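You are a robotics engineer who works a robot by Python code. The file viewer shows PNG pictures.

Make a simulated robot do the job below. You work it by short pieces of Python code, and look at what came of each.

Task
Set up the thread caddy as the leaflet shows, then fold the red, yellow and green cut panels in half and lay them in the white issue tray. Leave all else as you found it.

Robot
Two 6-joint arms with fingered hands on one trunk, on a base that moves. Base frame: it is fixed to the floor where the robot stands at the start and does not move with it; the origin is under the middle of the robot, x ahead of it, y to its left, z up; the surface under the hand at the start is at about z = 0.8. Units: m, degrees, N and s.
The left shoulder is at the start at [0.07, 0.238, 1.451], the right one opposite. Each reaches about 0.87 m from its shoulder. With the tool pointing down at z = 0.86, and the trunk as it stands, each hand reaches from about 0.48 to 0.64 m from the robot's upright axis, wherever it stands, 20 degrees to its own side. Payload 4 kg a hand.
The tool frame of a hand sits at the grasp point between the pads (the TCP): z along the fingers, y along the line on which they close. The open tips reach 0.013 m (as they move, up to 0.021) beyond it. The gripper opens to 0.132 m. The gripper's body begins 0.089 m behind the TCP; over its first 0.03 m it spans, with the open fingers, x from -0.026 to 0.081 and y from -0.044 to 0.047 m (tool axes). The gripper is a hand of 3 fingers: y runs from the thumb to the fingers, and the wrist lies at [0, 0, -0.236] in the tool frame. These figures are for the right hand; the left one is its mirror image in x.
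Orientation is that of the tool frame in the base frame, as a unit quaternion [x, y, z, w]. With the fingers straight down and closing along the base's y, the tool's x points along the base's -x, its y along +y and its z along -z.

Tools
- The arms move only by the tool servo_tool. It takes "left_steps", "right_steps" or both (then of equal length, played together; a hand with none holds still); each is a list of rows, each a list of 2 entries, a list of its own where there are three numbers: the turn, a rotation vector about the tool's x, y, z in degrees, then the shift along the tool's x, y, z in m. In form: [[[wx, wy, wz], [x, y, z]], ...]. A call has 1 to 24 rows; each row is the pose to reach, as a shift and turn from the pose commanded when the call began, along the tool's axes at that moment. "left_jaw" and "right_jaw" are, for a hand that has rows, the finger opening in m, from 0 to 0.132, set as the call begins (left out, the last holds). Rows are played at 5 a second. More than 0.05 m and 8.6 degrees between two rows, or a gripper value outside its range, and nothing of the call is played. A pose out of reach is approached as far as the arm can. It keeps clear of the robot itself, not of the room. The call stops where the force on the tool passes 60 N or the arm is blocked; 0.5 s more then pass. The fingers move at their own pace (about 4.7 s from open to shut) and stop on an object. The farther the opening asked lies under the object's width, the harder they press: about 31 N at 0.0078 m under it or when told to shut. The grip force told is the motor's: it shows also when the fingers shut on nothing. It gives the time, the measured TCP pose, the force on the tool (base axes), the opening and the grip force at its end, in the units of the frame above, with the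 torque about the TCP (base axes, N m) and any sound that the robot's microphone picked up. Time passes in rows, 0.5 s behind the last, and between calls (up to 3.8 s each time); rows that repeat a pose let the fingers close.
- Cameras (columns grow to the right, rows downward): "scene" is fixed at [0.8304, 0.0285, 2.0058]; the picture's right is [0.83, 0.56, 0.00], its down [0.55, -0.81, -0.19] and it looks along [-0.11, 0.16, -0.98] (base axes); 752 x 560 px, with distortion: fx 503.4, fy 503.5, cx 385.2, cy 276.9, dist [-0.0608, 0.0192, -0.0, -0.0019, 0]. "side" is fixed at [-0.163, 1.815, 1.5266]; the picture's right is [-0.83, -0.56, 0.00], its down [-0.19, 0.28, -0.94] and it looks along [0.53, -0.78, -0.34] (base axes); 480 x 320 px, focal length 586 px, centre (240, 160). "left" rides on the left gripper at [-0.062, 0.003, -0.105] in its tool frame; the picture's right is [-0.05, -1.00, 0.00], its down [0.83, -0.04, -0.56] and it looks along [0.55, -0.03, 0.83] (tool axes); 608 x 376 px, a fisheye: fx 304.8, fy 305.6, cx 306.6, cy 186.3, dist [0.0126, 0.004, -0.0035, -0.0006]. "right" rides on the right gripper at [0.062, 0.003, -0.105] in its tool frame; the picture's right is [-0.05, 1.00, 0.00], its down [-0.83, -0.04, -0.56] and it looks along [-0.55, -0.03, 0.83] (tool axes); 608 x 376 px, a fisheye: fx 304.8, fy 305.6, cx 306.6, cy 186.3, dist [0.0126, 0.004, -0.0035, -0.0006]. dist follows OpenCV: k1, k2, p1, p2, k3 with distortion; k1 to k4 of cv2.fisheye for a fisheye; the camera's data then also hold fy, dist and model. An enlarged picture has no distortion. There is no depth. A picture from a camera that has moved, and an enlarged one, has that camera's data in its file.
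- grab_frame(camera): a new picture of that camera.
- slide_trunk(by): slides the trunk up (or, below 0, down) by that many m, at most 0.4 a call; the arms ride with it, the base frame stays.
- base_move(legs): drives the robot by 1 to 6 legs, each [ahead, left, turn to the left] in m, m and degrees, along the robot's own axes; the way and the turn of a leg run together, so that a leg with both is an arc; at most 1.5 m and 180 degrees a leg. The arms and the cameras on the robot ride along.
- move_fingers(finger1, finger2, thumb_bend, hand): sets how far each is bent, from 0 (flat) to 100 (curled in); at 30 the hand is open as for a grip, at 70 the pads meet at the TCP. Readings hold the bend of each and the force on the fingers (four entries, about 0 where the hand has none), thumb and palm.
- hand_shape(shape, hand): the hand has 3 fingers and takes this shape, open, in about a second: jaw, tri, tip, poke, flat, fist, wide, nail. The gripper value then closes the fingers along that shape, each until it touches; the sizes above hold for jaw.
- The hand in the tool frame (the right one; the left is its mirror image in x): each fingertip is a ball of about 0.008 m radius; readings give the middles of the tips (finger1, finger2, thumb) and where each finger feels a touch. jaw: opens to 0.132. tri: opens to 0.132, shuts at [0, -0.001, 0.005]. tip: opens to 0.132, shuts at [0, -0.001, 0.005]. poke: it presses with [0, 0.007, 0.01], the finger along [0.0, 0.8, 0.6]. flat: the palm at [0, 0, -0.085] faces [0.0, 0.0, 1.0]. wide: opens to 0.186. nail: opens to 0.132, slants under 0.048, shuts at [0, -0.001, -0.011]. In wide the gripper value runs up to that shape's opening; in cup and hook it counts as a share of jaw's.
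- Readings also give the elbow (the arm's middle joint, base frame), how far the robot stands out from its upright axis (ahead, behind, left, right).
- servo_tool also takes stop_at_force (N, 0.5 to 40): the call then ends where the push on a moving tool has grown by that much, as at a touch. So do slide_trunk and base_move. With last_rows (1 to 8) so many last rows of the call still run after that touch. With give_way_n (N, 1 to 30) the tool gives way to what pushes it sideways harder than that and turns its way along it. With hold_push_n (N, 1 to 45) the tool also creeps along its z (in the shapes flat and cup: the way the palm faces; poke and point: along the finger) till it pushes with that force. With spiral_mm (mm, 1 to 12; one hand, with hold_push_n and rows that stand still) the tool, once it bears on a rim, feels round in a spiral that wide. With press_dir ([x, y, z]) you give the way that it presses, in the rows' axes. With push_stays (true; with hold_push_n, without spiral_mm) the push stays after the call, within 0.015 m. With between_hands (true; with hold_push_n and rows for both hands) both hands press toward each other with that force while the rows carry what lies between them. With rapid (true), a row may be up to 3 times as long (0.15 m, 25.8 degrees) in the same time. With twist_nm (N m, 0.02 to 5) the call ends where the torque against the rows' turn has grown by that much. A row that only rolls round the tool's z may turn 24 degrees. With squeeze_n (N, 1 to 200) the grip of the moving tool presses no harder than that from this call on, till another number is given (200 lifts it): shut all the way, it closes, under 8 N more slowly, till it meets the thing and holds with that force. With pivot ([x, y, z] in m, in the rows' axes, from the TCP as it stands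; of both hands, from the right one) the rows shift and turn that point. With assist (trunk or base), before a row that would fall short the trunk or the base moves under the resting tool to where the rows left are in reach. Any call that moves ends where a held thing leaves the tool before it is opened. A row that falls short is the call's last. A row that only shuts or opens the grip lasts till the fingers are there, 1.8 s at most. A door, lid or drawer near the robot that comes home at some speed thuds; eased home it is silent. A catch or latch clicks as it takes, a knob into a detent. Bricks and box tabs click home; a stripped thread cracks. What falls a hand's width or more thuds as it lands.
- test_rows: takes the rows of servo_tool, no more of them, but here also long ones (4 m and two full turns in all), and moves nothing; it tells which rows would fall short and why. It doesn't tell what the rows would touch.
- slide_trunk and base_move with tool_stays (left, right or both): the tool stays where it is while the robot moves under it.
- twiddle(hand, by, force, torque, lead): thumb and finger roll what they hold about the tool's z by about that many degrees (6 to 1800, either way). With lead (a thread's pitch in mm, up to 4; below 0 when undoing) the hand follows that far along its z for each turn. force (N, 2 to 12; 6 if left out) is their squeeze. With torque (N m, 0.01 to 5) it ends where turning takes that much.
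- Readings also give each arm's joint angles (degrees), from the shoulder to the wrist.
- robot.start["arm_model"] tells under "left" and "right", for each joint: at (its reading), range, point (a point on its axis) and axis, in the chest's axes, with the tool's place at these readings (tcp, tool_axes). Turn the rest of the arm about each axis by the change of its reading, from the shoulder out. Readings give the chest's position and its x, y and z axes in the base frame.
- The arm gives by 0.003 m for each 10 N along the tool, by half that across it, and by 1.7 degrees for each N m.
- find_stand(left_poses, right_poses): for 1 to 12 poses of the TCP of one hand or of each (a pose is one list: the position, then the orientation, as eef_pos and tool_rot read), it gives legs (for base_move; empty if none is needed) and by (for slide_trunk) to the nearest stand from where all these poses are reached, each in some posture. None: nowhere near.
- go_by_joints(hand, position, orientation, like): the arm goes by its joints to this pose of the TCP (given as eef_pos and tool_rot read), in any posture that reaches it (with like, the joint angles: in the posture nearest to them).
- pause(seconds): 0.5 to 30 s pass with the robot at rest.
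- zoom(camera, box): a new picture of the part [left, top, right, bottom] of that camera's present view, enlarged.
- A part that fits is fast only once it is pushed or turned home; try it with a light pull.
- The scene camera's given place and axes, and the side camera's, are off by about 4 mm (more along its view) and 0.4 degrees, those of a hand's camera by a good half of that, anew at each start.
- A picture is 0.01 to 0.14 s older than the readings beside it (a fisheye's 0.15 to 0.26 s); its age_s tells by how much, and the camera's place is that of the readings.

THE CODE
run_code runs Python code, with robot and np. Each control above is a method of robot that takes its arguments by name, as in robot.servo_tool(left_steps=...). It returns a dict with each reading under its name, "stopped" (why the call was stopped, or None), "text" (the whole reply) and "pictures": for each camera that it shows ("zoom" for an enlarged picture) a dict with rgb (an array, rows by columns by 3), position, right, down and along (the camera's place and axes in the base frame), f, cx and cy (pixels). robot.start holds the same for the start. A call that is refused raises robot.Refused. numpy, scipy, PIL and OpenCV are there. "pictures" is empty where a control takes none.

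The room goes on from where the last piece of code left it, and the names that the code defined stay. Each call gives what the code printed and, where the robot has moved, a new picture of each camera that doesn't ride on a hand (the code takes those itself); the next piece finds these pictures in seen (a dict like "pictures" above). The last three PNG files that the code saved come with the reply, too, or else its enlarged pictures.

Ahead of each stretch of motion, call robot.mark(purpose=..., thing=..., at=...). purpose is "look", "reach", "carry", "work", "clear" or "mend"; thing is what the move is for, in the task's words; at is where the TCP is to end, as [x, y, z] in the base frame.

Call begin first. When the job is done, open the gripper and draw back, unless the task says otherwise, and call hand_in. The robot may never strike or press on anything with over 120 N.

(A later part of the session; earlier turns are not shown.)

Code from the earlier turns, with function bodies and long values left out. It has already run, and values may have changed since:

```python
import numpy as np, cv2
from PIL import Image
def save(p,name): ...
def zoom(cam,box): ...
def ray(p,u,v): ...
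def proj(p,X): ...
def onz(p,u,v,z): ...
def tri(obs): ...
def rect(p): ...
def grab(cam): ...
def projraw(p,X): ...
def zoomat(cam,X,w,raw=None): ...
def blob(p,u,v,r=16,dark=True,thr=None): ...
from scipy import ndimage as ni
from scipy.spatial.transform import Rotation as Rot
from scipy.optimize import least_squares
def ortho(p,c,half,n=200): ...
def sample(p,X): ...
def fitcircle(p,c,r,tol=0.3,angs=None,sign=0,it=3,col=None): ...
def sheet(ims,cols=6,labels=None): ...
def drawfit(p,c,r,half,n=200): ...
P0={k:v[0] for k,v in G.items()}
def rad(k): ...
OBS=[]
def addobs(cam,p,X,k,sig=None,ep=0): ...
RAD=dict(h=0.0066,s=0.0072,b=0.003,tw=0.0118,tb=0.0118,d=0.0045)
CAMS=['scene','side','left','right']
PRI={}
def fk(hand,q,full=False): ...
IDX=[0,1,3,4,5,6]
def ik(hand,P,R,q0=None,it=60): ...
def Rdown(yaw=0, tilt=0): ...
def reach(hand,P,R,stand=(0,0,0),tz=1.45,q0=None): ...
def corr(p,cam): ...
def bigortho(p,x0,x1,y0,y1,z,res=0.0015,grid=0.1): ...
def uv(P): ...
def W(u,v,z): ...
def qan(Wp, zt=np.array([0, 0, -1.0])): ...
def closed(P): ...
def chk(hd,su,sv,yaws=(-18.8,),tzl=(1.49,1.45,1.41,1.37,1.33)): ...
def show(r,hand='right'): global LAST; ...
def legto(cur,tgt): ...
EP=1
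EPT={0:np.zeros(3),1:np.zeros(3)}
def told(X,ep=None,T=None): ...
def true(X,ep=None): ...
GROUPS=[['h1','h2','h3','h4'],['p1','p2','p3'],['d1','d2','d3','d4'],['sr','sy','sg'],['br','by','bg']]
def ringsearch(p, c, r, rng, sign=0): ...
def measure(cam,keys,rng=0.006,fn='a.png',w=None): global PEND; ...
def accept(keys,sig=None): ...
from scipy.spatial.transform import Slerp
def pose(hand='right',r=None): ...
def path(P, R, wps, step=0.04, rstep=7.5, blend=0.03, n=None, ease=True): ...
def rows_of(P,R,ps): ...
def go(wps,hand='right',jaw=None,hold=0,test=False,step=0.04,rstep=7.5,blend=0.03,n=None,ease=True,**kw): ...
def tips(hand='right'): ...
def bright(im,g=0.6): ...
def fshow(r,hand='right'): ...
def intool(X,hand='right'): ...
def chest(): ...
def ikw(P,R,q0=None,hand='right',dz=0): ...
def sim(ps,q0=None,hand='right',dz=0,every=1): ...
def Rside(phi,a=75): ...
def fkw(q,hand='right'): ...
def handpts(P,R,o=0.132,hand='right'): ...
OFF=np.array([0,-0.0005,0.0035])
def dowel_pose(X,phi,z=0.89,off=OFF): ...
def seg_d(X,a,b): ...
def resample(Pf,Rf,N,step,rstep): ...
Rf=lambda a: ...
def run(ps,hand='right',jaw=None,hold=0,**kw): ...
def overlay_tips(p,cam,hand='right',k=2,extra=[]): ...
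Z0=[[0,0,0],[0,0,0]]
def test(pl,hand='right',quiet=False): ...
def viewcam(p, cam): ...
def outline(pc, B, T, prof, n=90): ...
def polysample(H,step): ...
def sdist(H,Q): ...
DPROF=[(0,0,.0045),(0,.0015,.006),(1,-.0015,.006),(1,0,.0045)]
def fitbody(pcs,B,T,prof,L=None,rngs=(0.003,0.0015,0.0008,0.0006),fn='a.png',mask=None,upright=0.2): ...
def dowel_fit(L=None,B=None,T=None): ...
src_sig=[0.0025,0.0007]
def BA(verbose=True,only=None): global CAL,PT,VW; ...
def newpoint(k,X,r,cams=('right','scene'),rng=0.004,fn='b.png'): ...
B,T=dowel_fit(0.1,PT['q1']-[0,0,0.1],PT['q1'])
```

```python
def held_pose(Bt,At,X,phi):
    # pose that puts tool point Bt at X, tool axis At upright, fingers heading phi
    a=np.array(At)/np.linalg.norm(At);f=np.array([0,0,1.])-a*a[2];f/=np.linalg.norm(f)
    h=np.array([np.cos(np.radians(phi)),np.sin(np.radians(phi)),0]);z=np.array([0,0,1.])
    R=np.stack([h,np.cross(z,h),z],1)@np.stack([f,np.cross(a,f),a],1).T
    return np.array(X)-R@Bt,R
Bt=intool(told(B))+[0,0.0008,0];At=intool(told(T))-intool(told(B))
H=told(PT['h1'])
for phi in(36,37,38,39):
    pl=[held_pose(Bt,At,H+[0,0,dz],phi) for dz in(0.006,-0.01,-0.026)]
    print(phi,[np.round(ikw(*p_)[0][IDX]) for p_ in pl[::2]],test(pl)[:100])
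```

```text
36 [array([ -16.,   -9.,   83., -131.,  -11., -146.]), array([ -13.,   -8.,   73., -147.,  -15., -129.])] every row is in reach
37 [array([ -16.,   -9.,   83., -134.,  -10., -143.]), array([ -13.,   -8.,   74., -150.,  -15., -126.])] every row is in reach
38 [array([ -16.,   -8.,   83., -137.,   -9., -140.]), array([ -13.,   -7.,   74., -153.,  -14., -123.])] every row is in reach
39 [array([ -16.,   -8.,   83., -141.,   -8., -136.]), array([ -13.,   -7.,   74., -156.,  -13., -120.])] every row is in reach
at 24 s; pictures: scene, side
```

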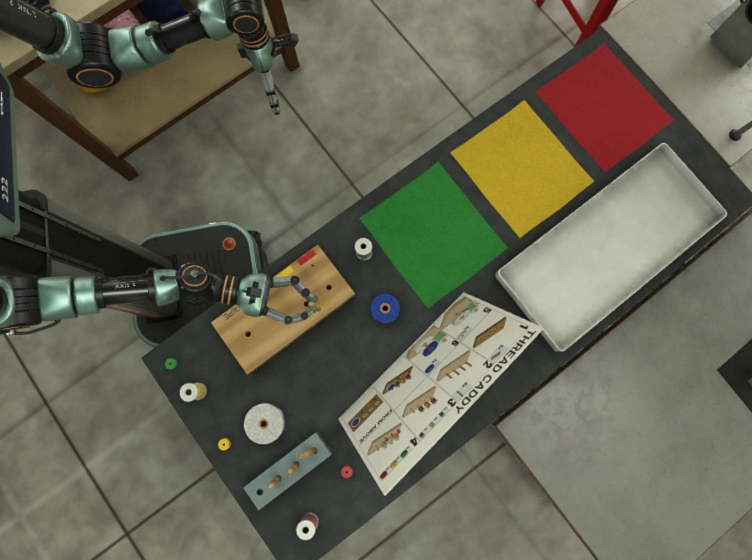

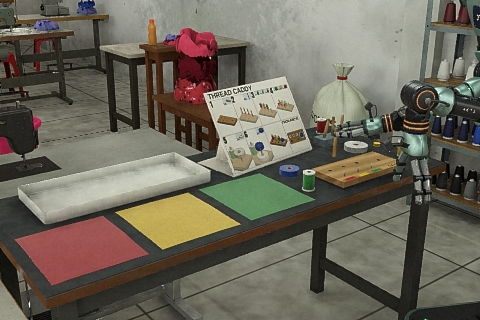

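```python
t=robot.test_rows(right_steps=[Z0])['text'];print(t.split('\n')[1]);print(tips())
cm=np.array(eval(t.split('(base frame): ')[1].split('\n')[0]));d=(cm-tips()).mean(0);print(d)
if np.linalg.norm(d)<0.002:
    Ph,Rh=held_pose(Bt,At,H+[0,0,0.007],38);P,R=pose()
    Rm=Slerp([0,1],Rot.from_matrix([R,Rh]))(0.75).as_matrix()
    ps=path(P,R,[((P+Ph)/2+[0,0,0.004],Rm),(Ph,Rh)],0.022,5);print(test(ps))
    r=run(ps);fshow(r);P,R=pose();print('err',(P-Ph)*1000,np.degrees(Rot.from_matrix(R@Rh.T).as_rotvec()))
    raw=measure('right','h1 h2 sg tb',0.005,fn='b.png')
    B,T=dowel_fit(0.1,true(P+R@Bt),true(P+R@(Bt+At)));print('tip-hole mm',(B-PT['h1'])*1000)
```

```text
right fingertips at the last pose, as now bent (base frame): [[0.642, 0.041, 0.954], [0.636, 0.038, 0.931], [0.629, 0.059, 0.943]]
[[0.6417 0.0399 0.9541]
 [0.6356 0.0373 0.9305]
 [0.629  0.0586 0.9422]]
[0.0002 0.0007 0.0004]
every row is in reach
t 25.6 stop None pos [0.6181, 0.1047, 0.9196] F [0.6, -0.1, 0.1] open 0.0072 grip 20.4 q [-16.7, -8.4, 0.0, 84.2, -134.3, -8.7, -143.1] chest [0.1067, -0.1027, 1.4504]
[68.0, 68.0, 68.0] [8.8, 8.3, 0.0, 0.0, 17.3, 0.1] [[0.0121, 0.0112, 0.0049], [-0.0124, 0.0109, 0.0045], [0.0003, -0.0124, 0.0048]] [[0.0109, 0.0059, 0.0039], [-0.0107, 0.006, 0.0069], [0.0001, -0.0063, 0.0054]] [-0.01, 0.05, 0.06]
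err [0.3112 0.4198 0.4546] [-0.1377  0.097  -0.2794]
h1 at [0.6203 0.1058 0.8304] d mm [-0.3  0.1] dia 13.72 e 0.07
h2 at [0.5987 0.0443 0.8304] d mm [-0.4  0.1] dia 13.41 e 0.04
sg at [0.6378 0.2271 0.8609] d mm [-0.6 -0.6] dia 14.65 e 0.03
tb at [0.7597 0.1335 0.8208] d mm [ 1.3 -5.1] dia 23.21 e 0.42
inliers 100 of 130; inliers 137 of 172; inliers 47 of 55; 
B [0.6213 0.1056 0.8373] T [0.6209 0.1063 0.9367] L 0.09941611499476291 lean deg [-0.2462  0.4003] tool B [-0.0777 -0.0005  0.0274] T [ 0.0172  0.0008 -0.0021]
tip-hole mm [ 0.677  -0.0755  6.8447]
at 26 s; pictures: scene, side, b.png, a.png
```

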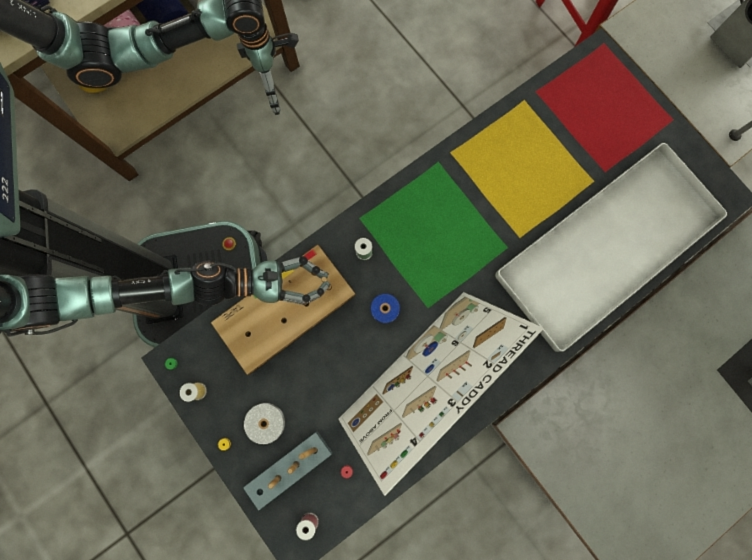

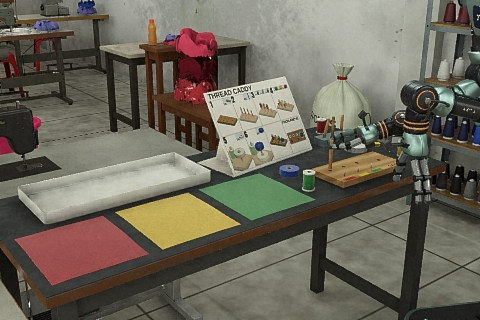

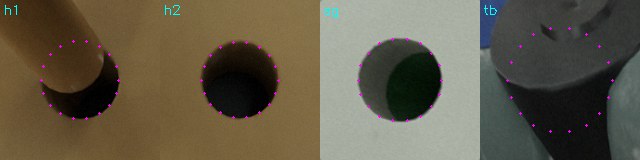

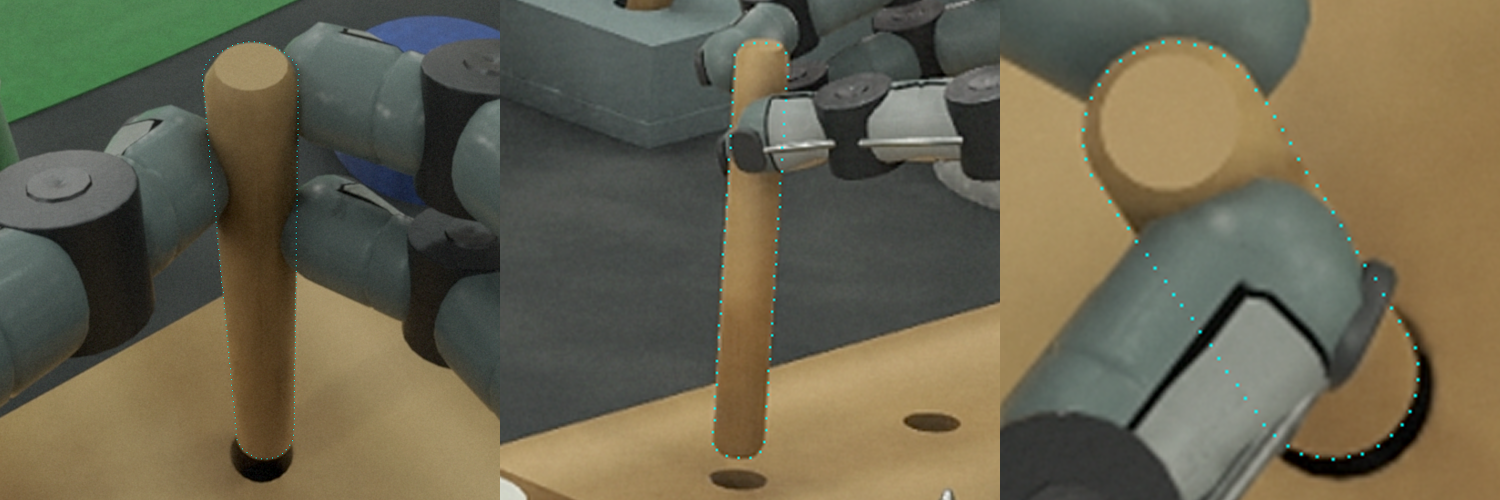

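```python
def down(dxy,dz,n,force,hand='right',R2=None,**kw):
    P,R=pose(hand);ps=[]
    for i in range(1,n+1):
        k=min(1,i/1.0);ps.append((P+np.r_[np.array(dxy)*k,-dz*i/n],R if R2 is None else R2))
    t=test(ps,hand)
    if 'every row' not in t: print(t);return
    r=run(ps,hand,stop_at_force=force,**kw);fshow(r,hand);print('went',(pose(hand)[0]-P)*1000);return r
robot.mark(purpose='work',thing='dowel',at=[0.6176,0.1047,0.889])
r=down([-0.0006,0],0.036,9,10)
P,R=pose();B,T=dowel_fit(0.1,true(P+R@Bt),true(P+R@(Bt+At)))
```

```text
t 28.0 stop stopped in row 9 (right hand): the force on the tool changed by as much as was asked; the commanded pose now lies on the row's line, as far along as the tool got pos [0.6162, 0.102, 0.89] F [-2.4, -5.8, -1.2] open 0.0042 grip 8.3 q [-14.2, -7.6, 0.0, 76.2, -149.4, -13.0, -126.8] chest [0.1063, -0.1043, 1.4503]
[71.0, 73.0, 72.0] [7.2, 0.1, 0.0, 0.0, 0.1, 0.1] [[0.0122, 0.0068, 0.0027], [-0.0116, 0.0031, 0.0017], [0.0001, -0.0019, -0.0003]] [[0.0154, 0.0044, 0.0109], None, None] [0.07, 0.03, -0.02]
went [ -1.9  -2.7 -29.6]
inliers 77 of 115; inliers 43 of 125; inliers 16 of 47; 
B [0.6183 0.103  0.81  ] T [0.6204 0.1048 0.9099] L 0.10000360393326943 lean deg [1.1959 1.0727] tool B [-0.0756 -0.0011  0.0263] T [ 0.0205  0.0008 -0.0012]
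at 28 s; pictures: scene, side, a.png
```

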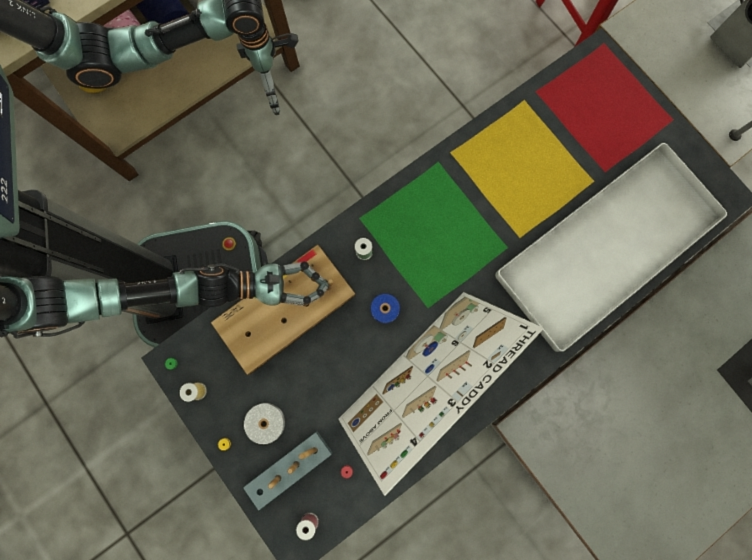

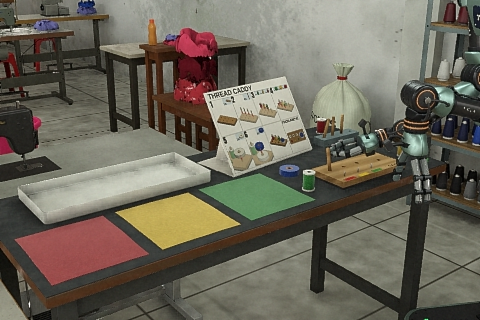

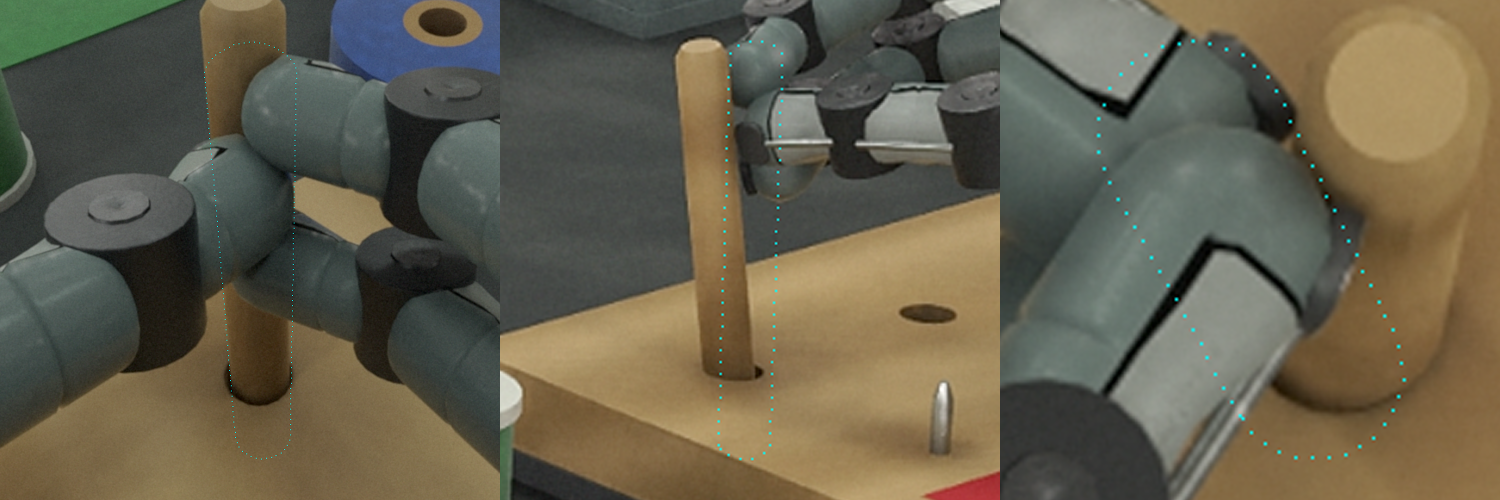

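```python
P,R=pose();hd=np.r_[R[:2,2]/np.linalg.norm(R[:2,2]),0]
T1=P-hd*0.03+[0,0,0.004]
robot.mark(purpose='clear',thing='dowel',at=list(T1))
ps=path(P,R,[(T1,R)],n=2);print(test(ps))
r=run(ps,jaw=0.034);fshow(r)
raw=measure('scene','h2 h3 h4',0.005,fn='b.png')
def standing_fit(k,lean=(0,0),cams=('right','side','scene'),zb=0.808,fn='a.png',rngs=(0.006,0.003,0.0015,0.0008,0.0006),ztop=None):
    H=PT[k];B=np.r_[H[:2],zb];T=B+np.r_[lean,0.1];M=(B+T)/2+[0,0,0.01]
    pcs=[]
    for c in cams:
        pcs.append(viewcam(zoomat(c,M if c!='right' else told(M),{'right':200,'side':66,'scene':60}[c]),c))
    def mask(pc,pts):
        a=proj(pc,np.r_[H[:2],H[2]+0.004]);b=proj(pc,H+[0,0,0.08]);d=(b-a)/np.linalg.norm(b-a)
        return (pts-a)@d>0
    # visible part only: from the rim up
    B0=np.r_[H[:2],H[2]]
    B1,T1=fitbody(pcs,B0,T,[(0,0,.006),(1,-.0015,.006),(1,0,.0045)],None,rngs,fn,mask)
    ax=T1-B1;print(k,'foot-hole',(B1-B0)*1000,'top',T1,'top-hole',(T1-B0)*1000,'lean',np.degrees(ax[:2]/ax[2]));return T1
T=standing_fit('h1',(0.003,0.005))
```

```text
every row is in reach
t 29.1 stop None pos [0.594, 0.0875, 0.8952] F [0.6, 0.0, 0.2] open 0.0334 grip 0.1 q [-19.0, -8.6, 0.0, 80.6, -154.1, -13.4, -123.3] chest [0.107, -0.1025, 1.4504]
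[60.0, 60.0, 60.0] [0.0, 0.0, 0.1, 0.1, 0.1, 0.1] [[0.0116, 0.0238, 0.0058], [-0.0115, 0.0255, 0.005], [0.0004, -0.026, 0.0044]] None [-0.01, 0.05, 0.04]
h2 at [0.5983 0.0503 0.8304] d mm [0.1 0.2] dia 12.94 e 0.17
h3 at [ 0.577  -0.0113  0.8304] d mm [-0.1  0. ] dia 13.42 e 0.05
h4 at [ 0.5258 -0.0838  0.8304] d mm [-0.1 -0. ] dia 13.47 e 0.05
inliers 99 of 107; inliers 117 of 130; inliers 38 of 39; 
h1 foot-hole [-0.1574 -0.3787  0.0001] top [0.6189 0.1114 0.9102] top-hole [-0.2657 -0.2958 79.7929] lean [-0.0778  0.0595]
at 29 s; pictures: scene, side, b.png, a.png
```

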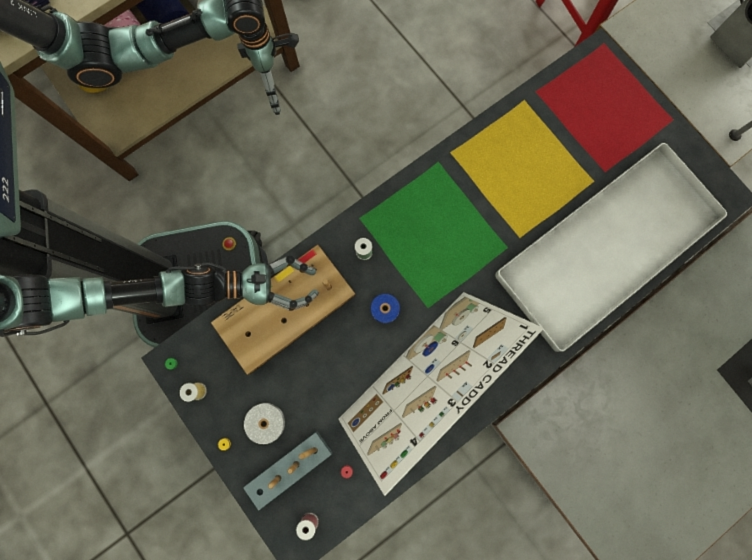

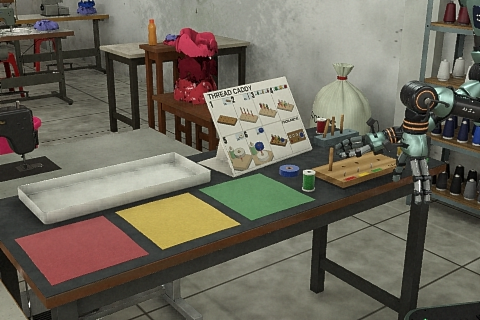

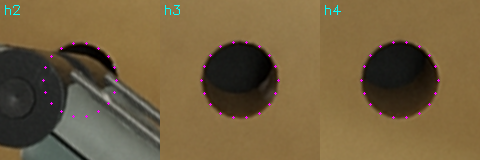

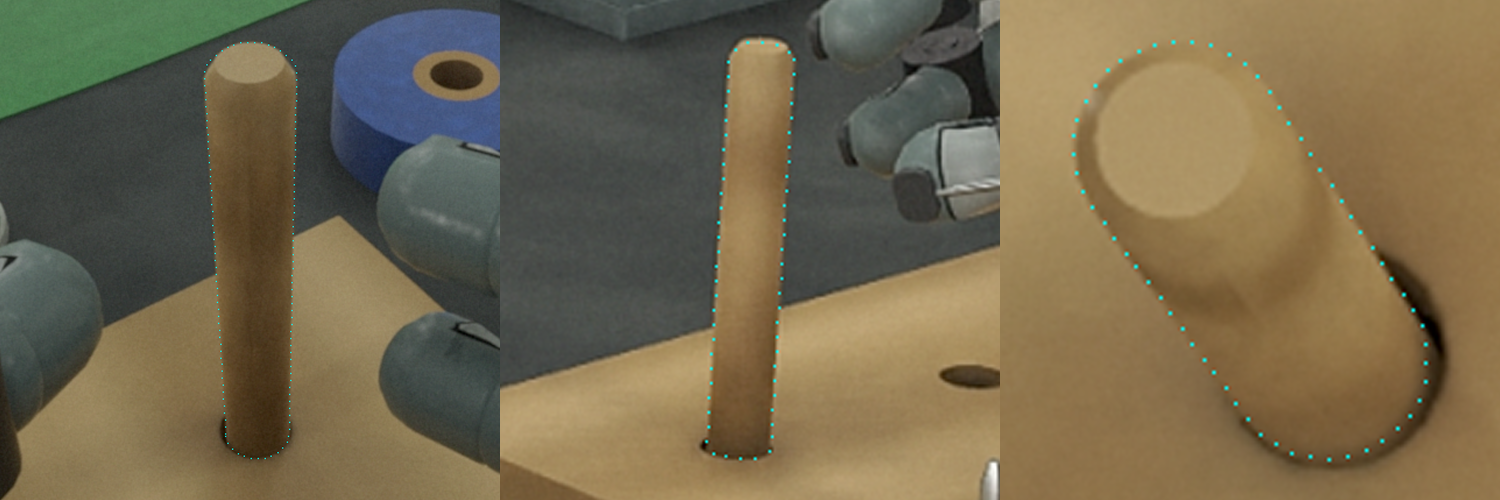

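```python
OFF=np.array([0,-0.0003,0.001])
def hdg(R): return np.r_[R[:2,2]/np.linalg.norm(R[:2,2]),0]
def to_dowel(X,phi=15,z=0.89,R2=None):
    P,R=pose();hd=hdg(R);rt=np.array([hd[1],-hd[0],0])
    Pg,Rg=dowel_pose(X,phi,z,OFF)
    if R2 is not None: Rg=R2;Pg=np.r_[X[:2],z]-Rg@OFF
    pre=Pg-hdg(Rg)*0.045+[0,0,0.004]
    wps=[(P-hd*0.012+rt*0.05+[0,0,0.015],None),(pre+[-0.012,0.02,0.012],Rg),(Pg,Rg)]
    ps=path(P,R,wps,0.04,7,blend=0.025);t=test(ps);print(len(ps),t)
    return ps,Pg,Rg,'every row' in t
ps,Pg,Rg,ok=to_dowel(told(PT['d3']))
if ok:
    robot.mark(purpose='reach',thing='dowel',at=list(Pg))
    r=run(ps);P,R=pose();print('err',(P-Pg)*1000)
    raw=measure('right','d3 d2 sr',0.006,fn='a.png')
    save(overlay_tips(zoomat('scene',PT['d3'],70),'scene',extra=[PT['d3'],np.r_[PT['d3'][:2],0.89]],k=1.5),'b.png')
```

```text
13 every row is in reach
t 32.5 stop None pos [0.7696, -0.3144, 0.8899] F [0.5, 0.0, 0.2] open 0.0338 grip 0.0 q [-30.5, 33.6, 0.0, 65.5, -118.8, -34.9, -99.2] chest [0.1067, -0.1045, 1.4504]
err [ 0.2363 -1.0749 -0.3588]
d3 at [ 0.7679 -0.3128  0.909 ] d mm [-2.3 -0. ] dia 8.97 e 0.02
d2 at [ 0.7845 -0.2659  0.9089] d mm [-2.3 -0.2] dia 8.94 e 0.03
sr at [ 0.8804 -0.3599  0.8609] d mm [-2.4  0. ] dia 14.7 e 0.03
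at 32 s; pictures: scene, side, a.png, b.png
```

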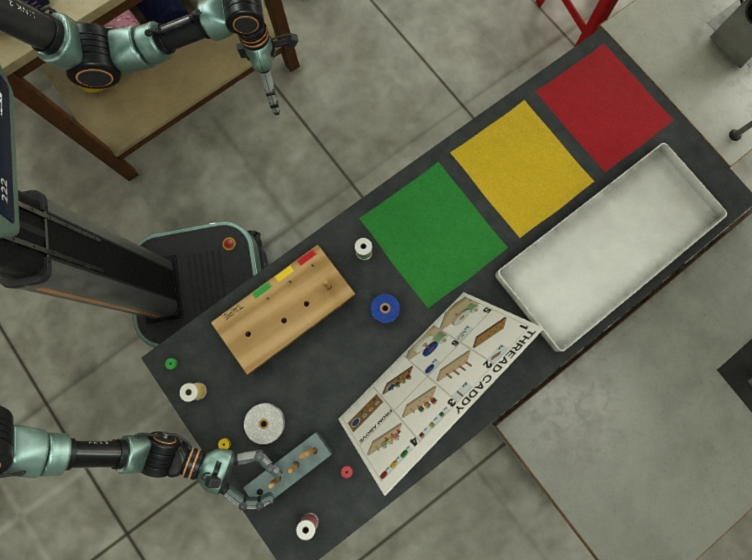

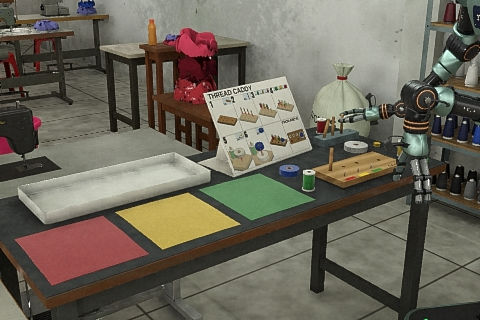

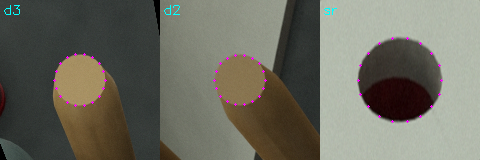

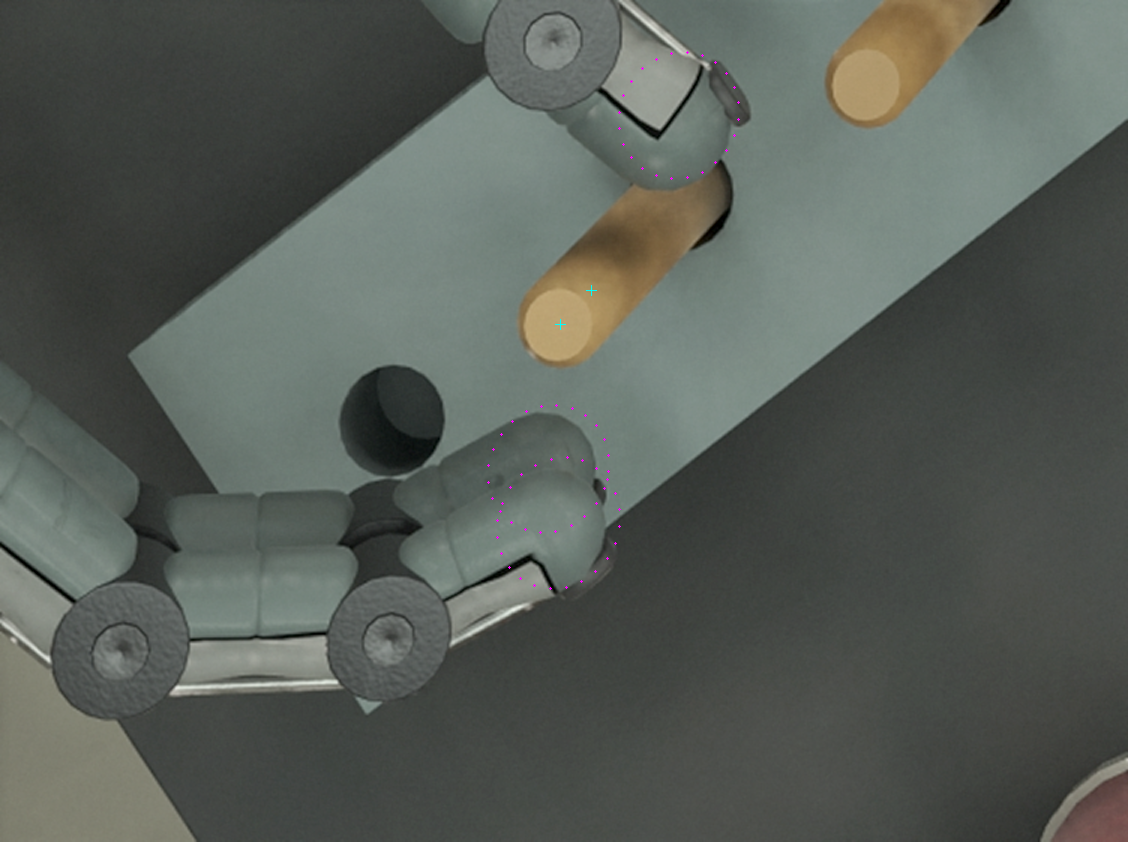

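```python
accept('d3 d2 sr')
P,R=pose()
r=run([(P+[-0.001,0.0012,0],R)],jaw=0,hold=5,squeeze_n=15);fshow(r)
def inhand(zvis=0.835,cams=('right','side','scene'),Bt0=None,At0=None,fn='a.png',rngs=(0.003,0.0015,0.0008,0.0006)):
    P,R=pose();Bt0=np.array([-0.0777,0,0.0225]) if Bt0 is None else Bt0;At0=np.array([0.0966,0,-0.0259]) if At0 is None else At0
    B=true(P+R@Bt0);T=true(P+R@(Bt0+At0));M=(B+T)/2
    pcs=[viewcam(zoom('right',[230,95,390,275]) if c=='right' else zoomat(c,M,{'side':66,'scene':60}[c]),c) for c in cams]
    def mask(pc,pts):
        if B[2]>zvis: return np.ones(len(pts),bool)
        a=proj(pc,B+(T-B)*(zvis-B[2])/(T[2]-B[2]));b=proj(pc,T);d=(b-a)/np.linalg.norm(b-a);return (pts-a)@d>0
    B,T=fitbody(pcs,B,T,DPROF,0.0997,rngs,fn,mask)
    ax=T-B;Bt=intool(told(B));At=intool(told(T))-Bt
    print('B',told(B),'T',told(T),'lean',np.degrees(ax[:2]/ax[2]),'Bt',Bt,'At',At,'z at thumb %.4f'%(Bt[2]-Bt[0]*At[2]/At[0]))
    return Bt,At,B,T
Bt,At,B,T=inhand()
```

```text
t 34.9 stop None pos [0.7691, -0.3126, 0.8898] F [1.9, -0.4, 0.3] open 0.0 grip 10.1 q [-30.7, 33.5, 0.0, 66.0, -118.3, -34.9, -99.9] chest [0.1077, -0.1044, 1.4504]
   > left_mean force: [0.08, 0.08, -0.01]
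   > right_mean force: [1.06, -0.21, 0.27]
[72.0, 71.0, 71.0] [0.0, 0.0, 0.1, 0.0, 0.0, 0.0] [[0.0123, 0.0033, 0.0048], [-0.0119, 0.0046, 0.0042], [0.0003, -0.004, 0.0019]] None [-0.02, 0.07, 0.04]
inliers 51 of 98; inliers 64 of 118; inliers 11 of 31; 
B [ 0.7682 -0.3119  0.8108] T [ 0.7703 -0.3144  0.9105] lean [ 1.2169 -1.4089] Bt [-0.0764 -0.0006  0.0201] At [ 0.0965  0.0025 -0.0248] z at thumb 0.0005
at 35 s; pictures: scene, side, a.png
```

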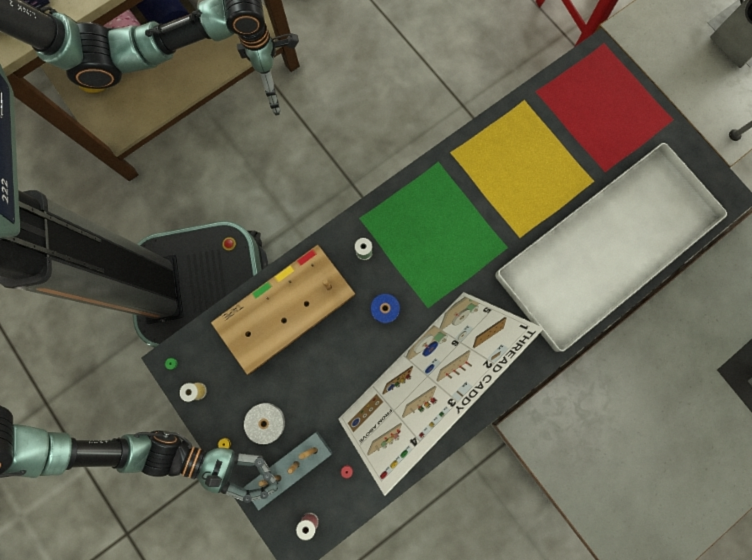

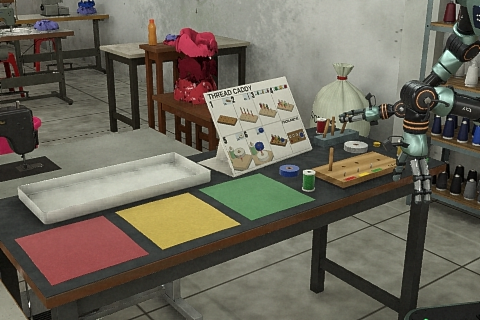

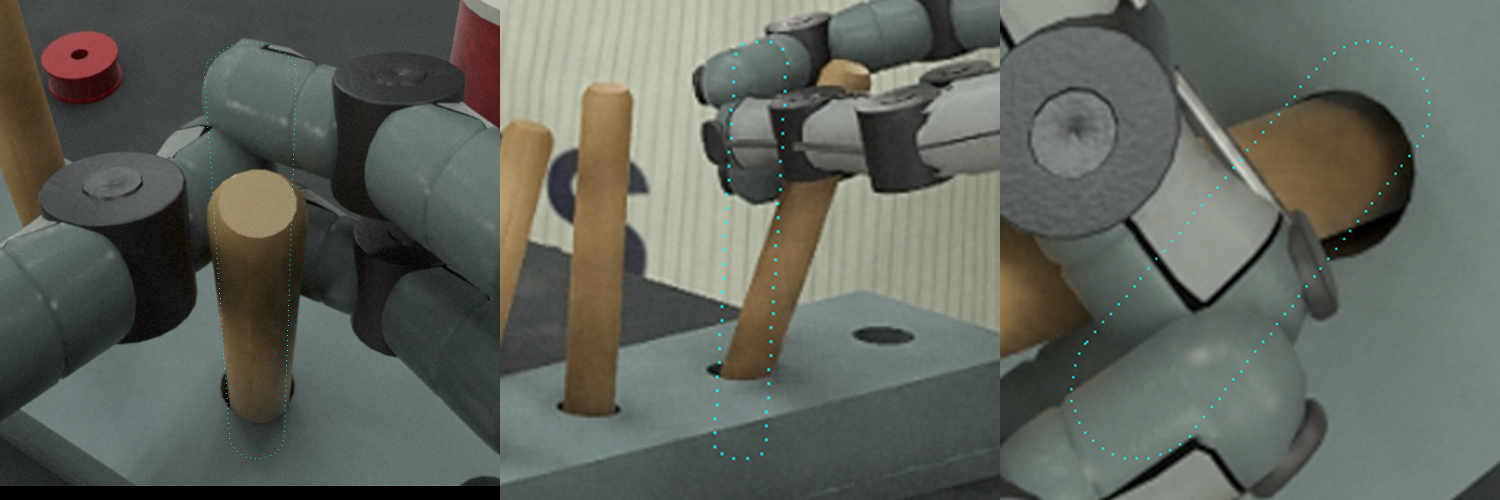

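```python
robot.mark(purpose='mend',thing='dowel',at=list(pose()[0]))
r=robot.servo_tool(right_steps=[Z0],right_jaw=0.032);show(r);fshow(r)
def rack_fit(k,lean,cams=('right','side','scene'),rngs=(0.005,0.003,0.0015,0.0008,0.0006),fn='a.png'):
    B0=np.r_[PT[k][:2],0.831];T=B0+np.r_[lean,0.076];M=(B0+T)/2;B0[:2]+=np.array(lean)*0.1
    pcs=[viewcam(zoomat(c,M if c!='right' else told(M),{'right':200,'side':66,'scene':60}[c]),c) for c in cams]
    def mask(pc,pts):
        a=proj(pc,B0+(T-B0)*0.08);b=proj(pc,T);d=(b-a)/np.linalg.norm(b-a);return (pts-a)@d>0
    B1,T1=fitbody(pcs,B0,T,[(0,0,.006),(1,-.0015,.006),(1,0,.0045)],None,rngs,fn,mask)
    ax=T1-B1;print(k,'foot',told(B1),'top',told(T1),'lean',np.degrees(ax[:2]/ax[2]),'tool',intool(told(B1)),intool(told(T1)));return told(B1),told(T1)
B1,T1=rack_fit('d3',(-0.018,-0.005))
```

```text
t 36.6 stop None pos [0.7692, -0.3125, 0.8905] F [0.4, -0.2, 0.2] open 0.0327 grip 0.1 q [-30.7, 33.5, 0.0, 66.1, -118.1, -34.8, -100.0] chest [0.1073, -0.1042, 1.4504]
   > left_mean force: [0.1, 0.1, -0.01]
   > right_mean force: [0.99, -0.11, 0.33]
[60.0, 60.0, 60.0] [0.0, 0.1, 0.0, 0.0, 0.0, 0.1] [[0.0124, 0.0234, 0.005], [-0.0119, 0.0237, 0.0044], [-0.0002, -0.0249, 0.0043]] None [0.0, 0.04, 0.05]
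inliers 49 of 67; inliers 76 of 125; inliers 73 of 75; 
d3 foot [ 0.7682 -0.3141  0.8309] top [ 0.7509 -0.3215  0.907 ] lean [-12.9938  -5.6501] tool [-0.0578  0.0015  0.0144] [ 0.0107  0.0038 -0.0237]
at 37 s; pictures: scene, side, a.png
```

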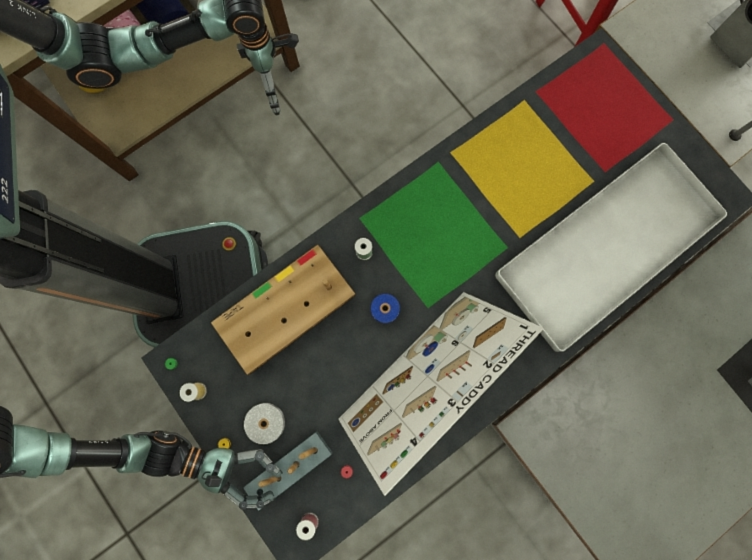

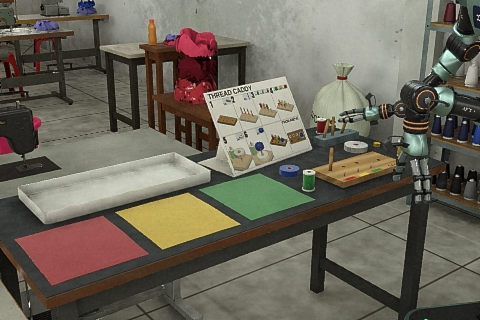

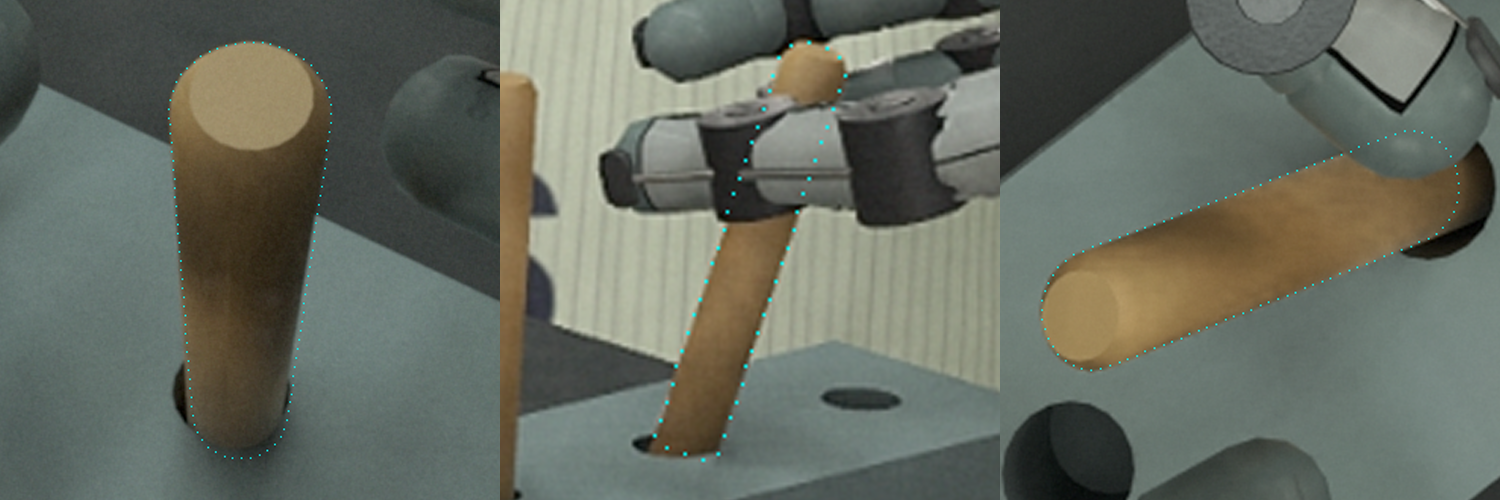

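```python
def seen_in_tool(X,p=None,PR=None,cam='right'):
    # true point -> tool frame, as the hand camera sees it in this view
    p=p or grab(cam);a=viewcam(p,cam);b=corr(p,cam);P,R=PR or pose(cam)
    c=np.stack([a['right'],a['down'],a['along']])@(np.asarray(X)-a['position'])
    return R.T@(b['position']+np.stack([b['right'],b['down'],b['along']],1)@c-P)
raw=measure('right','d2 sr br',0.006,fn='c.png');accept('d2 sr br')
P0['q2']=PT['q2']=true(T1);RAD['q2']=0.0045
for cam in('right','scene'):
    p=zoomat(cam,T1 if cam=='right' else true(T1),60);pc=viewcam(p,cam);ax=(T1-B1)/np.linalg.norm(T1-B1)
    # fit the flat top in its own plane
    Rz=Rot.align_vectors([[0,0,1]],[ax])[0].as_matrix();q=dict(pc)
    for kk in('position','right','down','along'): q[kk]=Rz@pc[kk]
    c=ringsearch(q,Rz@true(T1),0.0045,0.003);c,rr,e=fitcircle(q,c,0.0045,0.2);print(cam,rr*2000,e*1000)
    u,v=proj(q,c);addobs(cam,p,p['position']+ray(p,u,v),'q2',None,EP if cam=='right' else 0)
BA(only=['d2','d1','q2','h2'])
for v,c in VW.items(): print(v[0],np.array(v[1:]),np.round(np.degrees(c[:3]),2),np.round(c[3:]*1000,2))
B1,T1=rack_fit('d3',(-0.019,-0.008))
Bt,Tt=seen_in_tool(true(B1)),seen_in_tool(true(T1));print('seen',Bt,Tt)
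# first grip: top of the dowel along the hand camera's ray
o=[o for o in OBS if o['k']=='q1' and o['cam']=='right'][0]
pq=dict(position=o['pos'],right=o['R'][:,0],down=o['R'][:,1],along=o['R'][:,2]);a=viewcam(pq,'right');c=np.stack([a['right'],a['down'],a['along']])@(PT['q1']-a['position'])
b=corr(raw,'right');print('first grip top',intool(b['position']+np.stack([b['right'],b['down'],b['along']],1)@c))
```

```text
d2 at [ 0.7881 -0.2647  0.9089] d mm [1.3 1.1] dia 9.05 e 0.03
sr at [ 0.8844 -0.3595  0.8609] d mm [1.5 0.4] dia 14.79 e 0.03
br at [ 0.8926 -0.2206  0.8119] d mm [1.  0.8] dia 5.91 e 0.03
right 9.092558081864462 0.045217834181435476
scene 8.926637529172678 0.04277744318256695
right [ 0.0195 -0.1033 -0.0075] [-0.8215  1.6349 -0.0172] sd [0.08 0.07 0.09] [0.4 0.4 1.3]
ep {1: (array([-0.6, -1.5]), -0.5)}
d1 told [ 0.8034 -0.2183  0.9089] [1.2 1.  1.1]
d2 told [ 0.7866 -0.2656  0.9089] [1.2 1.  1.1]
h2 told [0.5991 0.0443 0.8304] [1.1 1.  1.2]
q2 told [ 0.7502 -0.3218  0.9072] [1.3 1.  1.2]
rms 0.47 []
left [0.5412 0.2723 1.0631] [-0.04  0.06  0.01] [0.06 0.13 0.02]
right [ 0.4552 -0.2555  1.1317] [0.   0.02 0.01] [0.04 0.04 0.04]
right [0.5544 0.0076 1.0302] [ 0.13 -0.3   0.18] [-0.24 -0.78 -0.08]
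right [0.6082 0.0292 1.1321] [-0.04  0.12 -0.03] [-0.1   0.    0.44]
right [ 0.6689 -0.3859  0.9776] [ 0.02 -0.04 -0.08] [-0.27  0.68 -1.88]
right [ 0.6886 -0.3386  0.9773] [-0.04  0.03  0.01] [-0.    0.83 -0.23]
right [ 0.689  -0.3405  0.9765] [ 0.04 -0.03 -0.  ] [ 0.35 -1.27  0.57]
right [ 0.7786 -0.2764  1.0449] [-0.01  0.03 -0.07] [-0.26 -0.39  0.46]
inliers 64 of 65; inliers 81 of 121; inliers 71 of 73; 
d3 foot [ 0.768  -0.3138  0.831 ] top [ 0.7504 -0.3218  0.9062] lean [-13.333   -6.1839] tool [-0.0578  0.0012  0.0143] [ 0.0098  0.004  -0.0239]
seen [-0.0571  0.0011  0.015 ] [ 0.0104  0.004  -0.0232]
first grip top [ 0.0177  0.0012 -0.0029]
at 37 s; pictures: c.png, a.png
```

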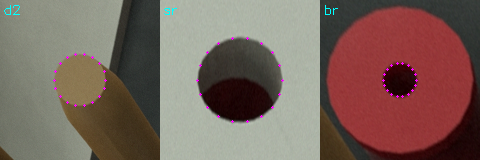

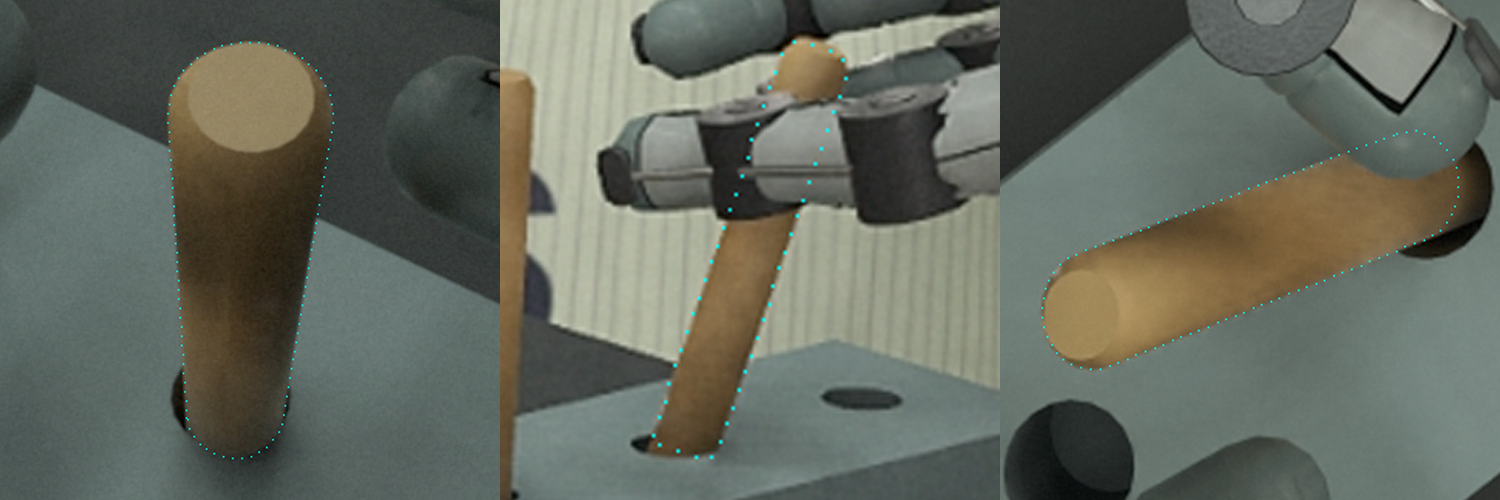

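```python
a=seen_in_tool(PT['d3']);b=seen_in_tool(PT['d3']-[0,0,0.07]);print('failed grip, at thumb',a+(b-a)*a[0]/(a[0]-b[0]))
P,R=pose();p=zoomat('side',true(P-R[:,2]*0.12),150);pc=corr(p,'side');im=cv2.resize(bright(p['rgb'],0.75),None,fx=3,fy=3,interpolation=cv2.INTER_CUBIC)
for x in(-0.075,-0.05,-0.025,0,0.025,0.05,0.075):
    for z in np.arange(-0.3,0.01,0.05):
        u,v=(proj(pc,true(P+R@[x,0,z]))+0.5)*3;cv2.circle(im,(int(u),int(v)),2,(0,255,255) if x else (255,0,255),-1)
save(im,'a.png')
```

```text
failed grip, at thumb [0.     0.0003 0.0015]
at 37 s; pictures: a.png
```

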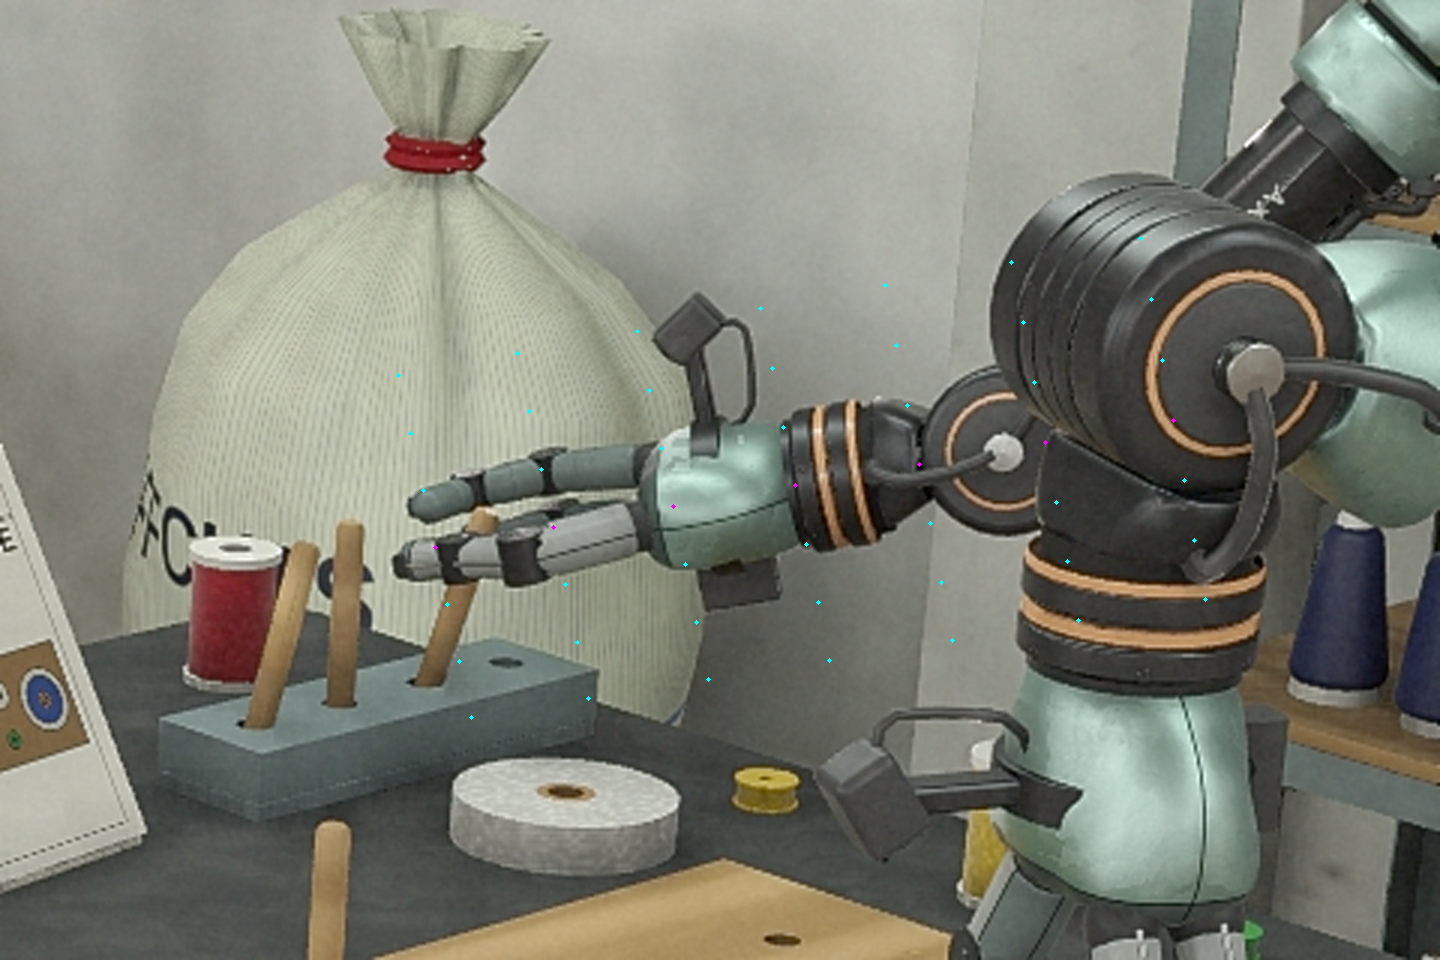

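```python
OFF=np.array([0,0.0005,0.0047])
def grasp_line(B1,T1,phi,arel,down=0.021):
    a=(T1-B1)/np.linalg.norm(T1-B1);h=np.array([np.cos(np.radians(phi)),np.sin(np.radians(phi)),0]);f=h-a*(a@h);f/=np.linalg.norm(f)
    t=np.radians(90-arel);x=a*np.cos(t)+f*np.sin(t);z=f*np.cos(t)-a*np.sin(t);R=np.stack([x,np.cross(z,x),z],1)
    return T1-a*down-R@OFF,R
P,R=pose();Pg,Rg=grasp_line(P+R@Bt,P+R@Tt,15,81);print(Pg,Rg[:,2],handpts(Pg,Rg,0.03)[:,2].min())
ps=path(P,R,[(Pg,Rg)],0.02,6);print(len(ps),test(ps));sim(ps)
robot.mark(purpose='mend',thing='dowel',at=list(Pg))
r=run(ps);P,R=pose();print('err',(P-Pg)*1000)
def see_dowel(B1,T1,known,k):
    raw=measure('right',known,0.006,fn='c.png');return raw
raw=measure('right','d2 sr br',0.006,fn='c.png')
def top_obs(k,Ttrue,ax,cams=('right','scene')):
    if k not in PT: P0[k]=PT[k]=np.array(Ttrue)
    ims=[]
    for cam in cams:
        p=zoomat(cam,told(Ttrue) if cam=='right' else Ttrue,60);pc=viewcam(p,cam)
        Rz=Rot.align_vectors([[0,0,1]],[ax/np.linalg.norm(ax)])[0].as_matrix();q=dict(pc)
        for kk in('position','right','down','along'): q[kk]=Rz@pc[kk]
        c=ringsearch(q,Rz@Ttrue,0.0045,0.005);c,rr,e=fitcircle(q,c,0.0045,0.2);print(cam,'top dia %.2f e %.2f'%(rr*2000,e*1000))
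        u,v=proj(q,c);ims.append(drawfit(q,c,rr,0.012,160))
        if e<0.00015 and abs(rr-0.0045)<0.0003: addobs(cam,p,p['position']+ray(p,u,v),k,None,EP if cam=='right' else 0)
    save(np.hstack(ims),'b.png')
top_obs('q2',PT['q2'],T1-B1,('right',))
```

```text
[ 0.7514 -0.3201  0.8859] [0.9629 0.254  0.0911] 0.8021517805127212
5 every row is in reach
0 [ 0.767 -0.313  0.89 ] [ -29.   32.   63. -123.  -38.  -96.] m 37 
1 [ 0.762 -0.315  0.889] [ -25.   29.   55. -131.  -46.  -90.] m 33 
2 [ 0.758 -0.317  0.888] [ -20.   27.   44. -138.  -55.  -84.] m 26 
3 [ 0.753 -0.319  0.886] [ -11.   24.   28. -144.  -67.  -77.] m 20 
4 [ 0.751 -0.32   0.886] [  -2.   23.   11. -149.  -76.  -72.] m 9 
t 38.9 stop None pos [0.7505, -0.3197, 0.8857] F [0.5, -0.2, 0.2] open 0.0327 grip 0.0 q [-2.6, 23.2, 0.0, 11.5, -149.1, -76.0, -72.0] chest [0.1074, -0.104, 1.4514]
err [-0.8596  0.3676 -0.188 ]
d2 at [ 0.7799 -0.2701  0.9089] d mm [-6.7 -4.5] dia 8.71 e 0.14
sr at [ 0.8867 -0.3652  0.861 ] d mm [ 4.2 -5.4] dia 14.88 e 0.29
br at [ 0.8862 -0.2164  0.8118] d mm [-5.1  5. ] dia 6.16 e 0.1
right top dia 8.80 e 0.03
at 39 s; pictures: scene, side, c.png, b.png
```

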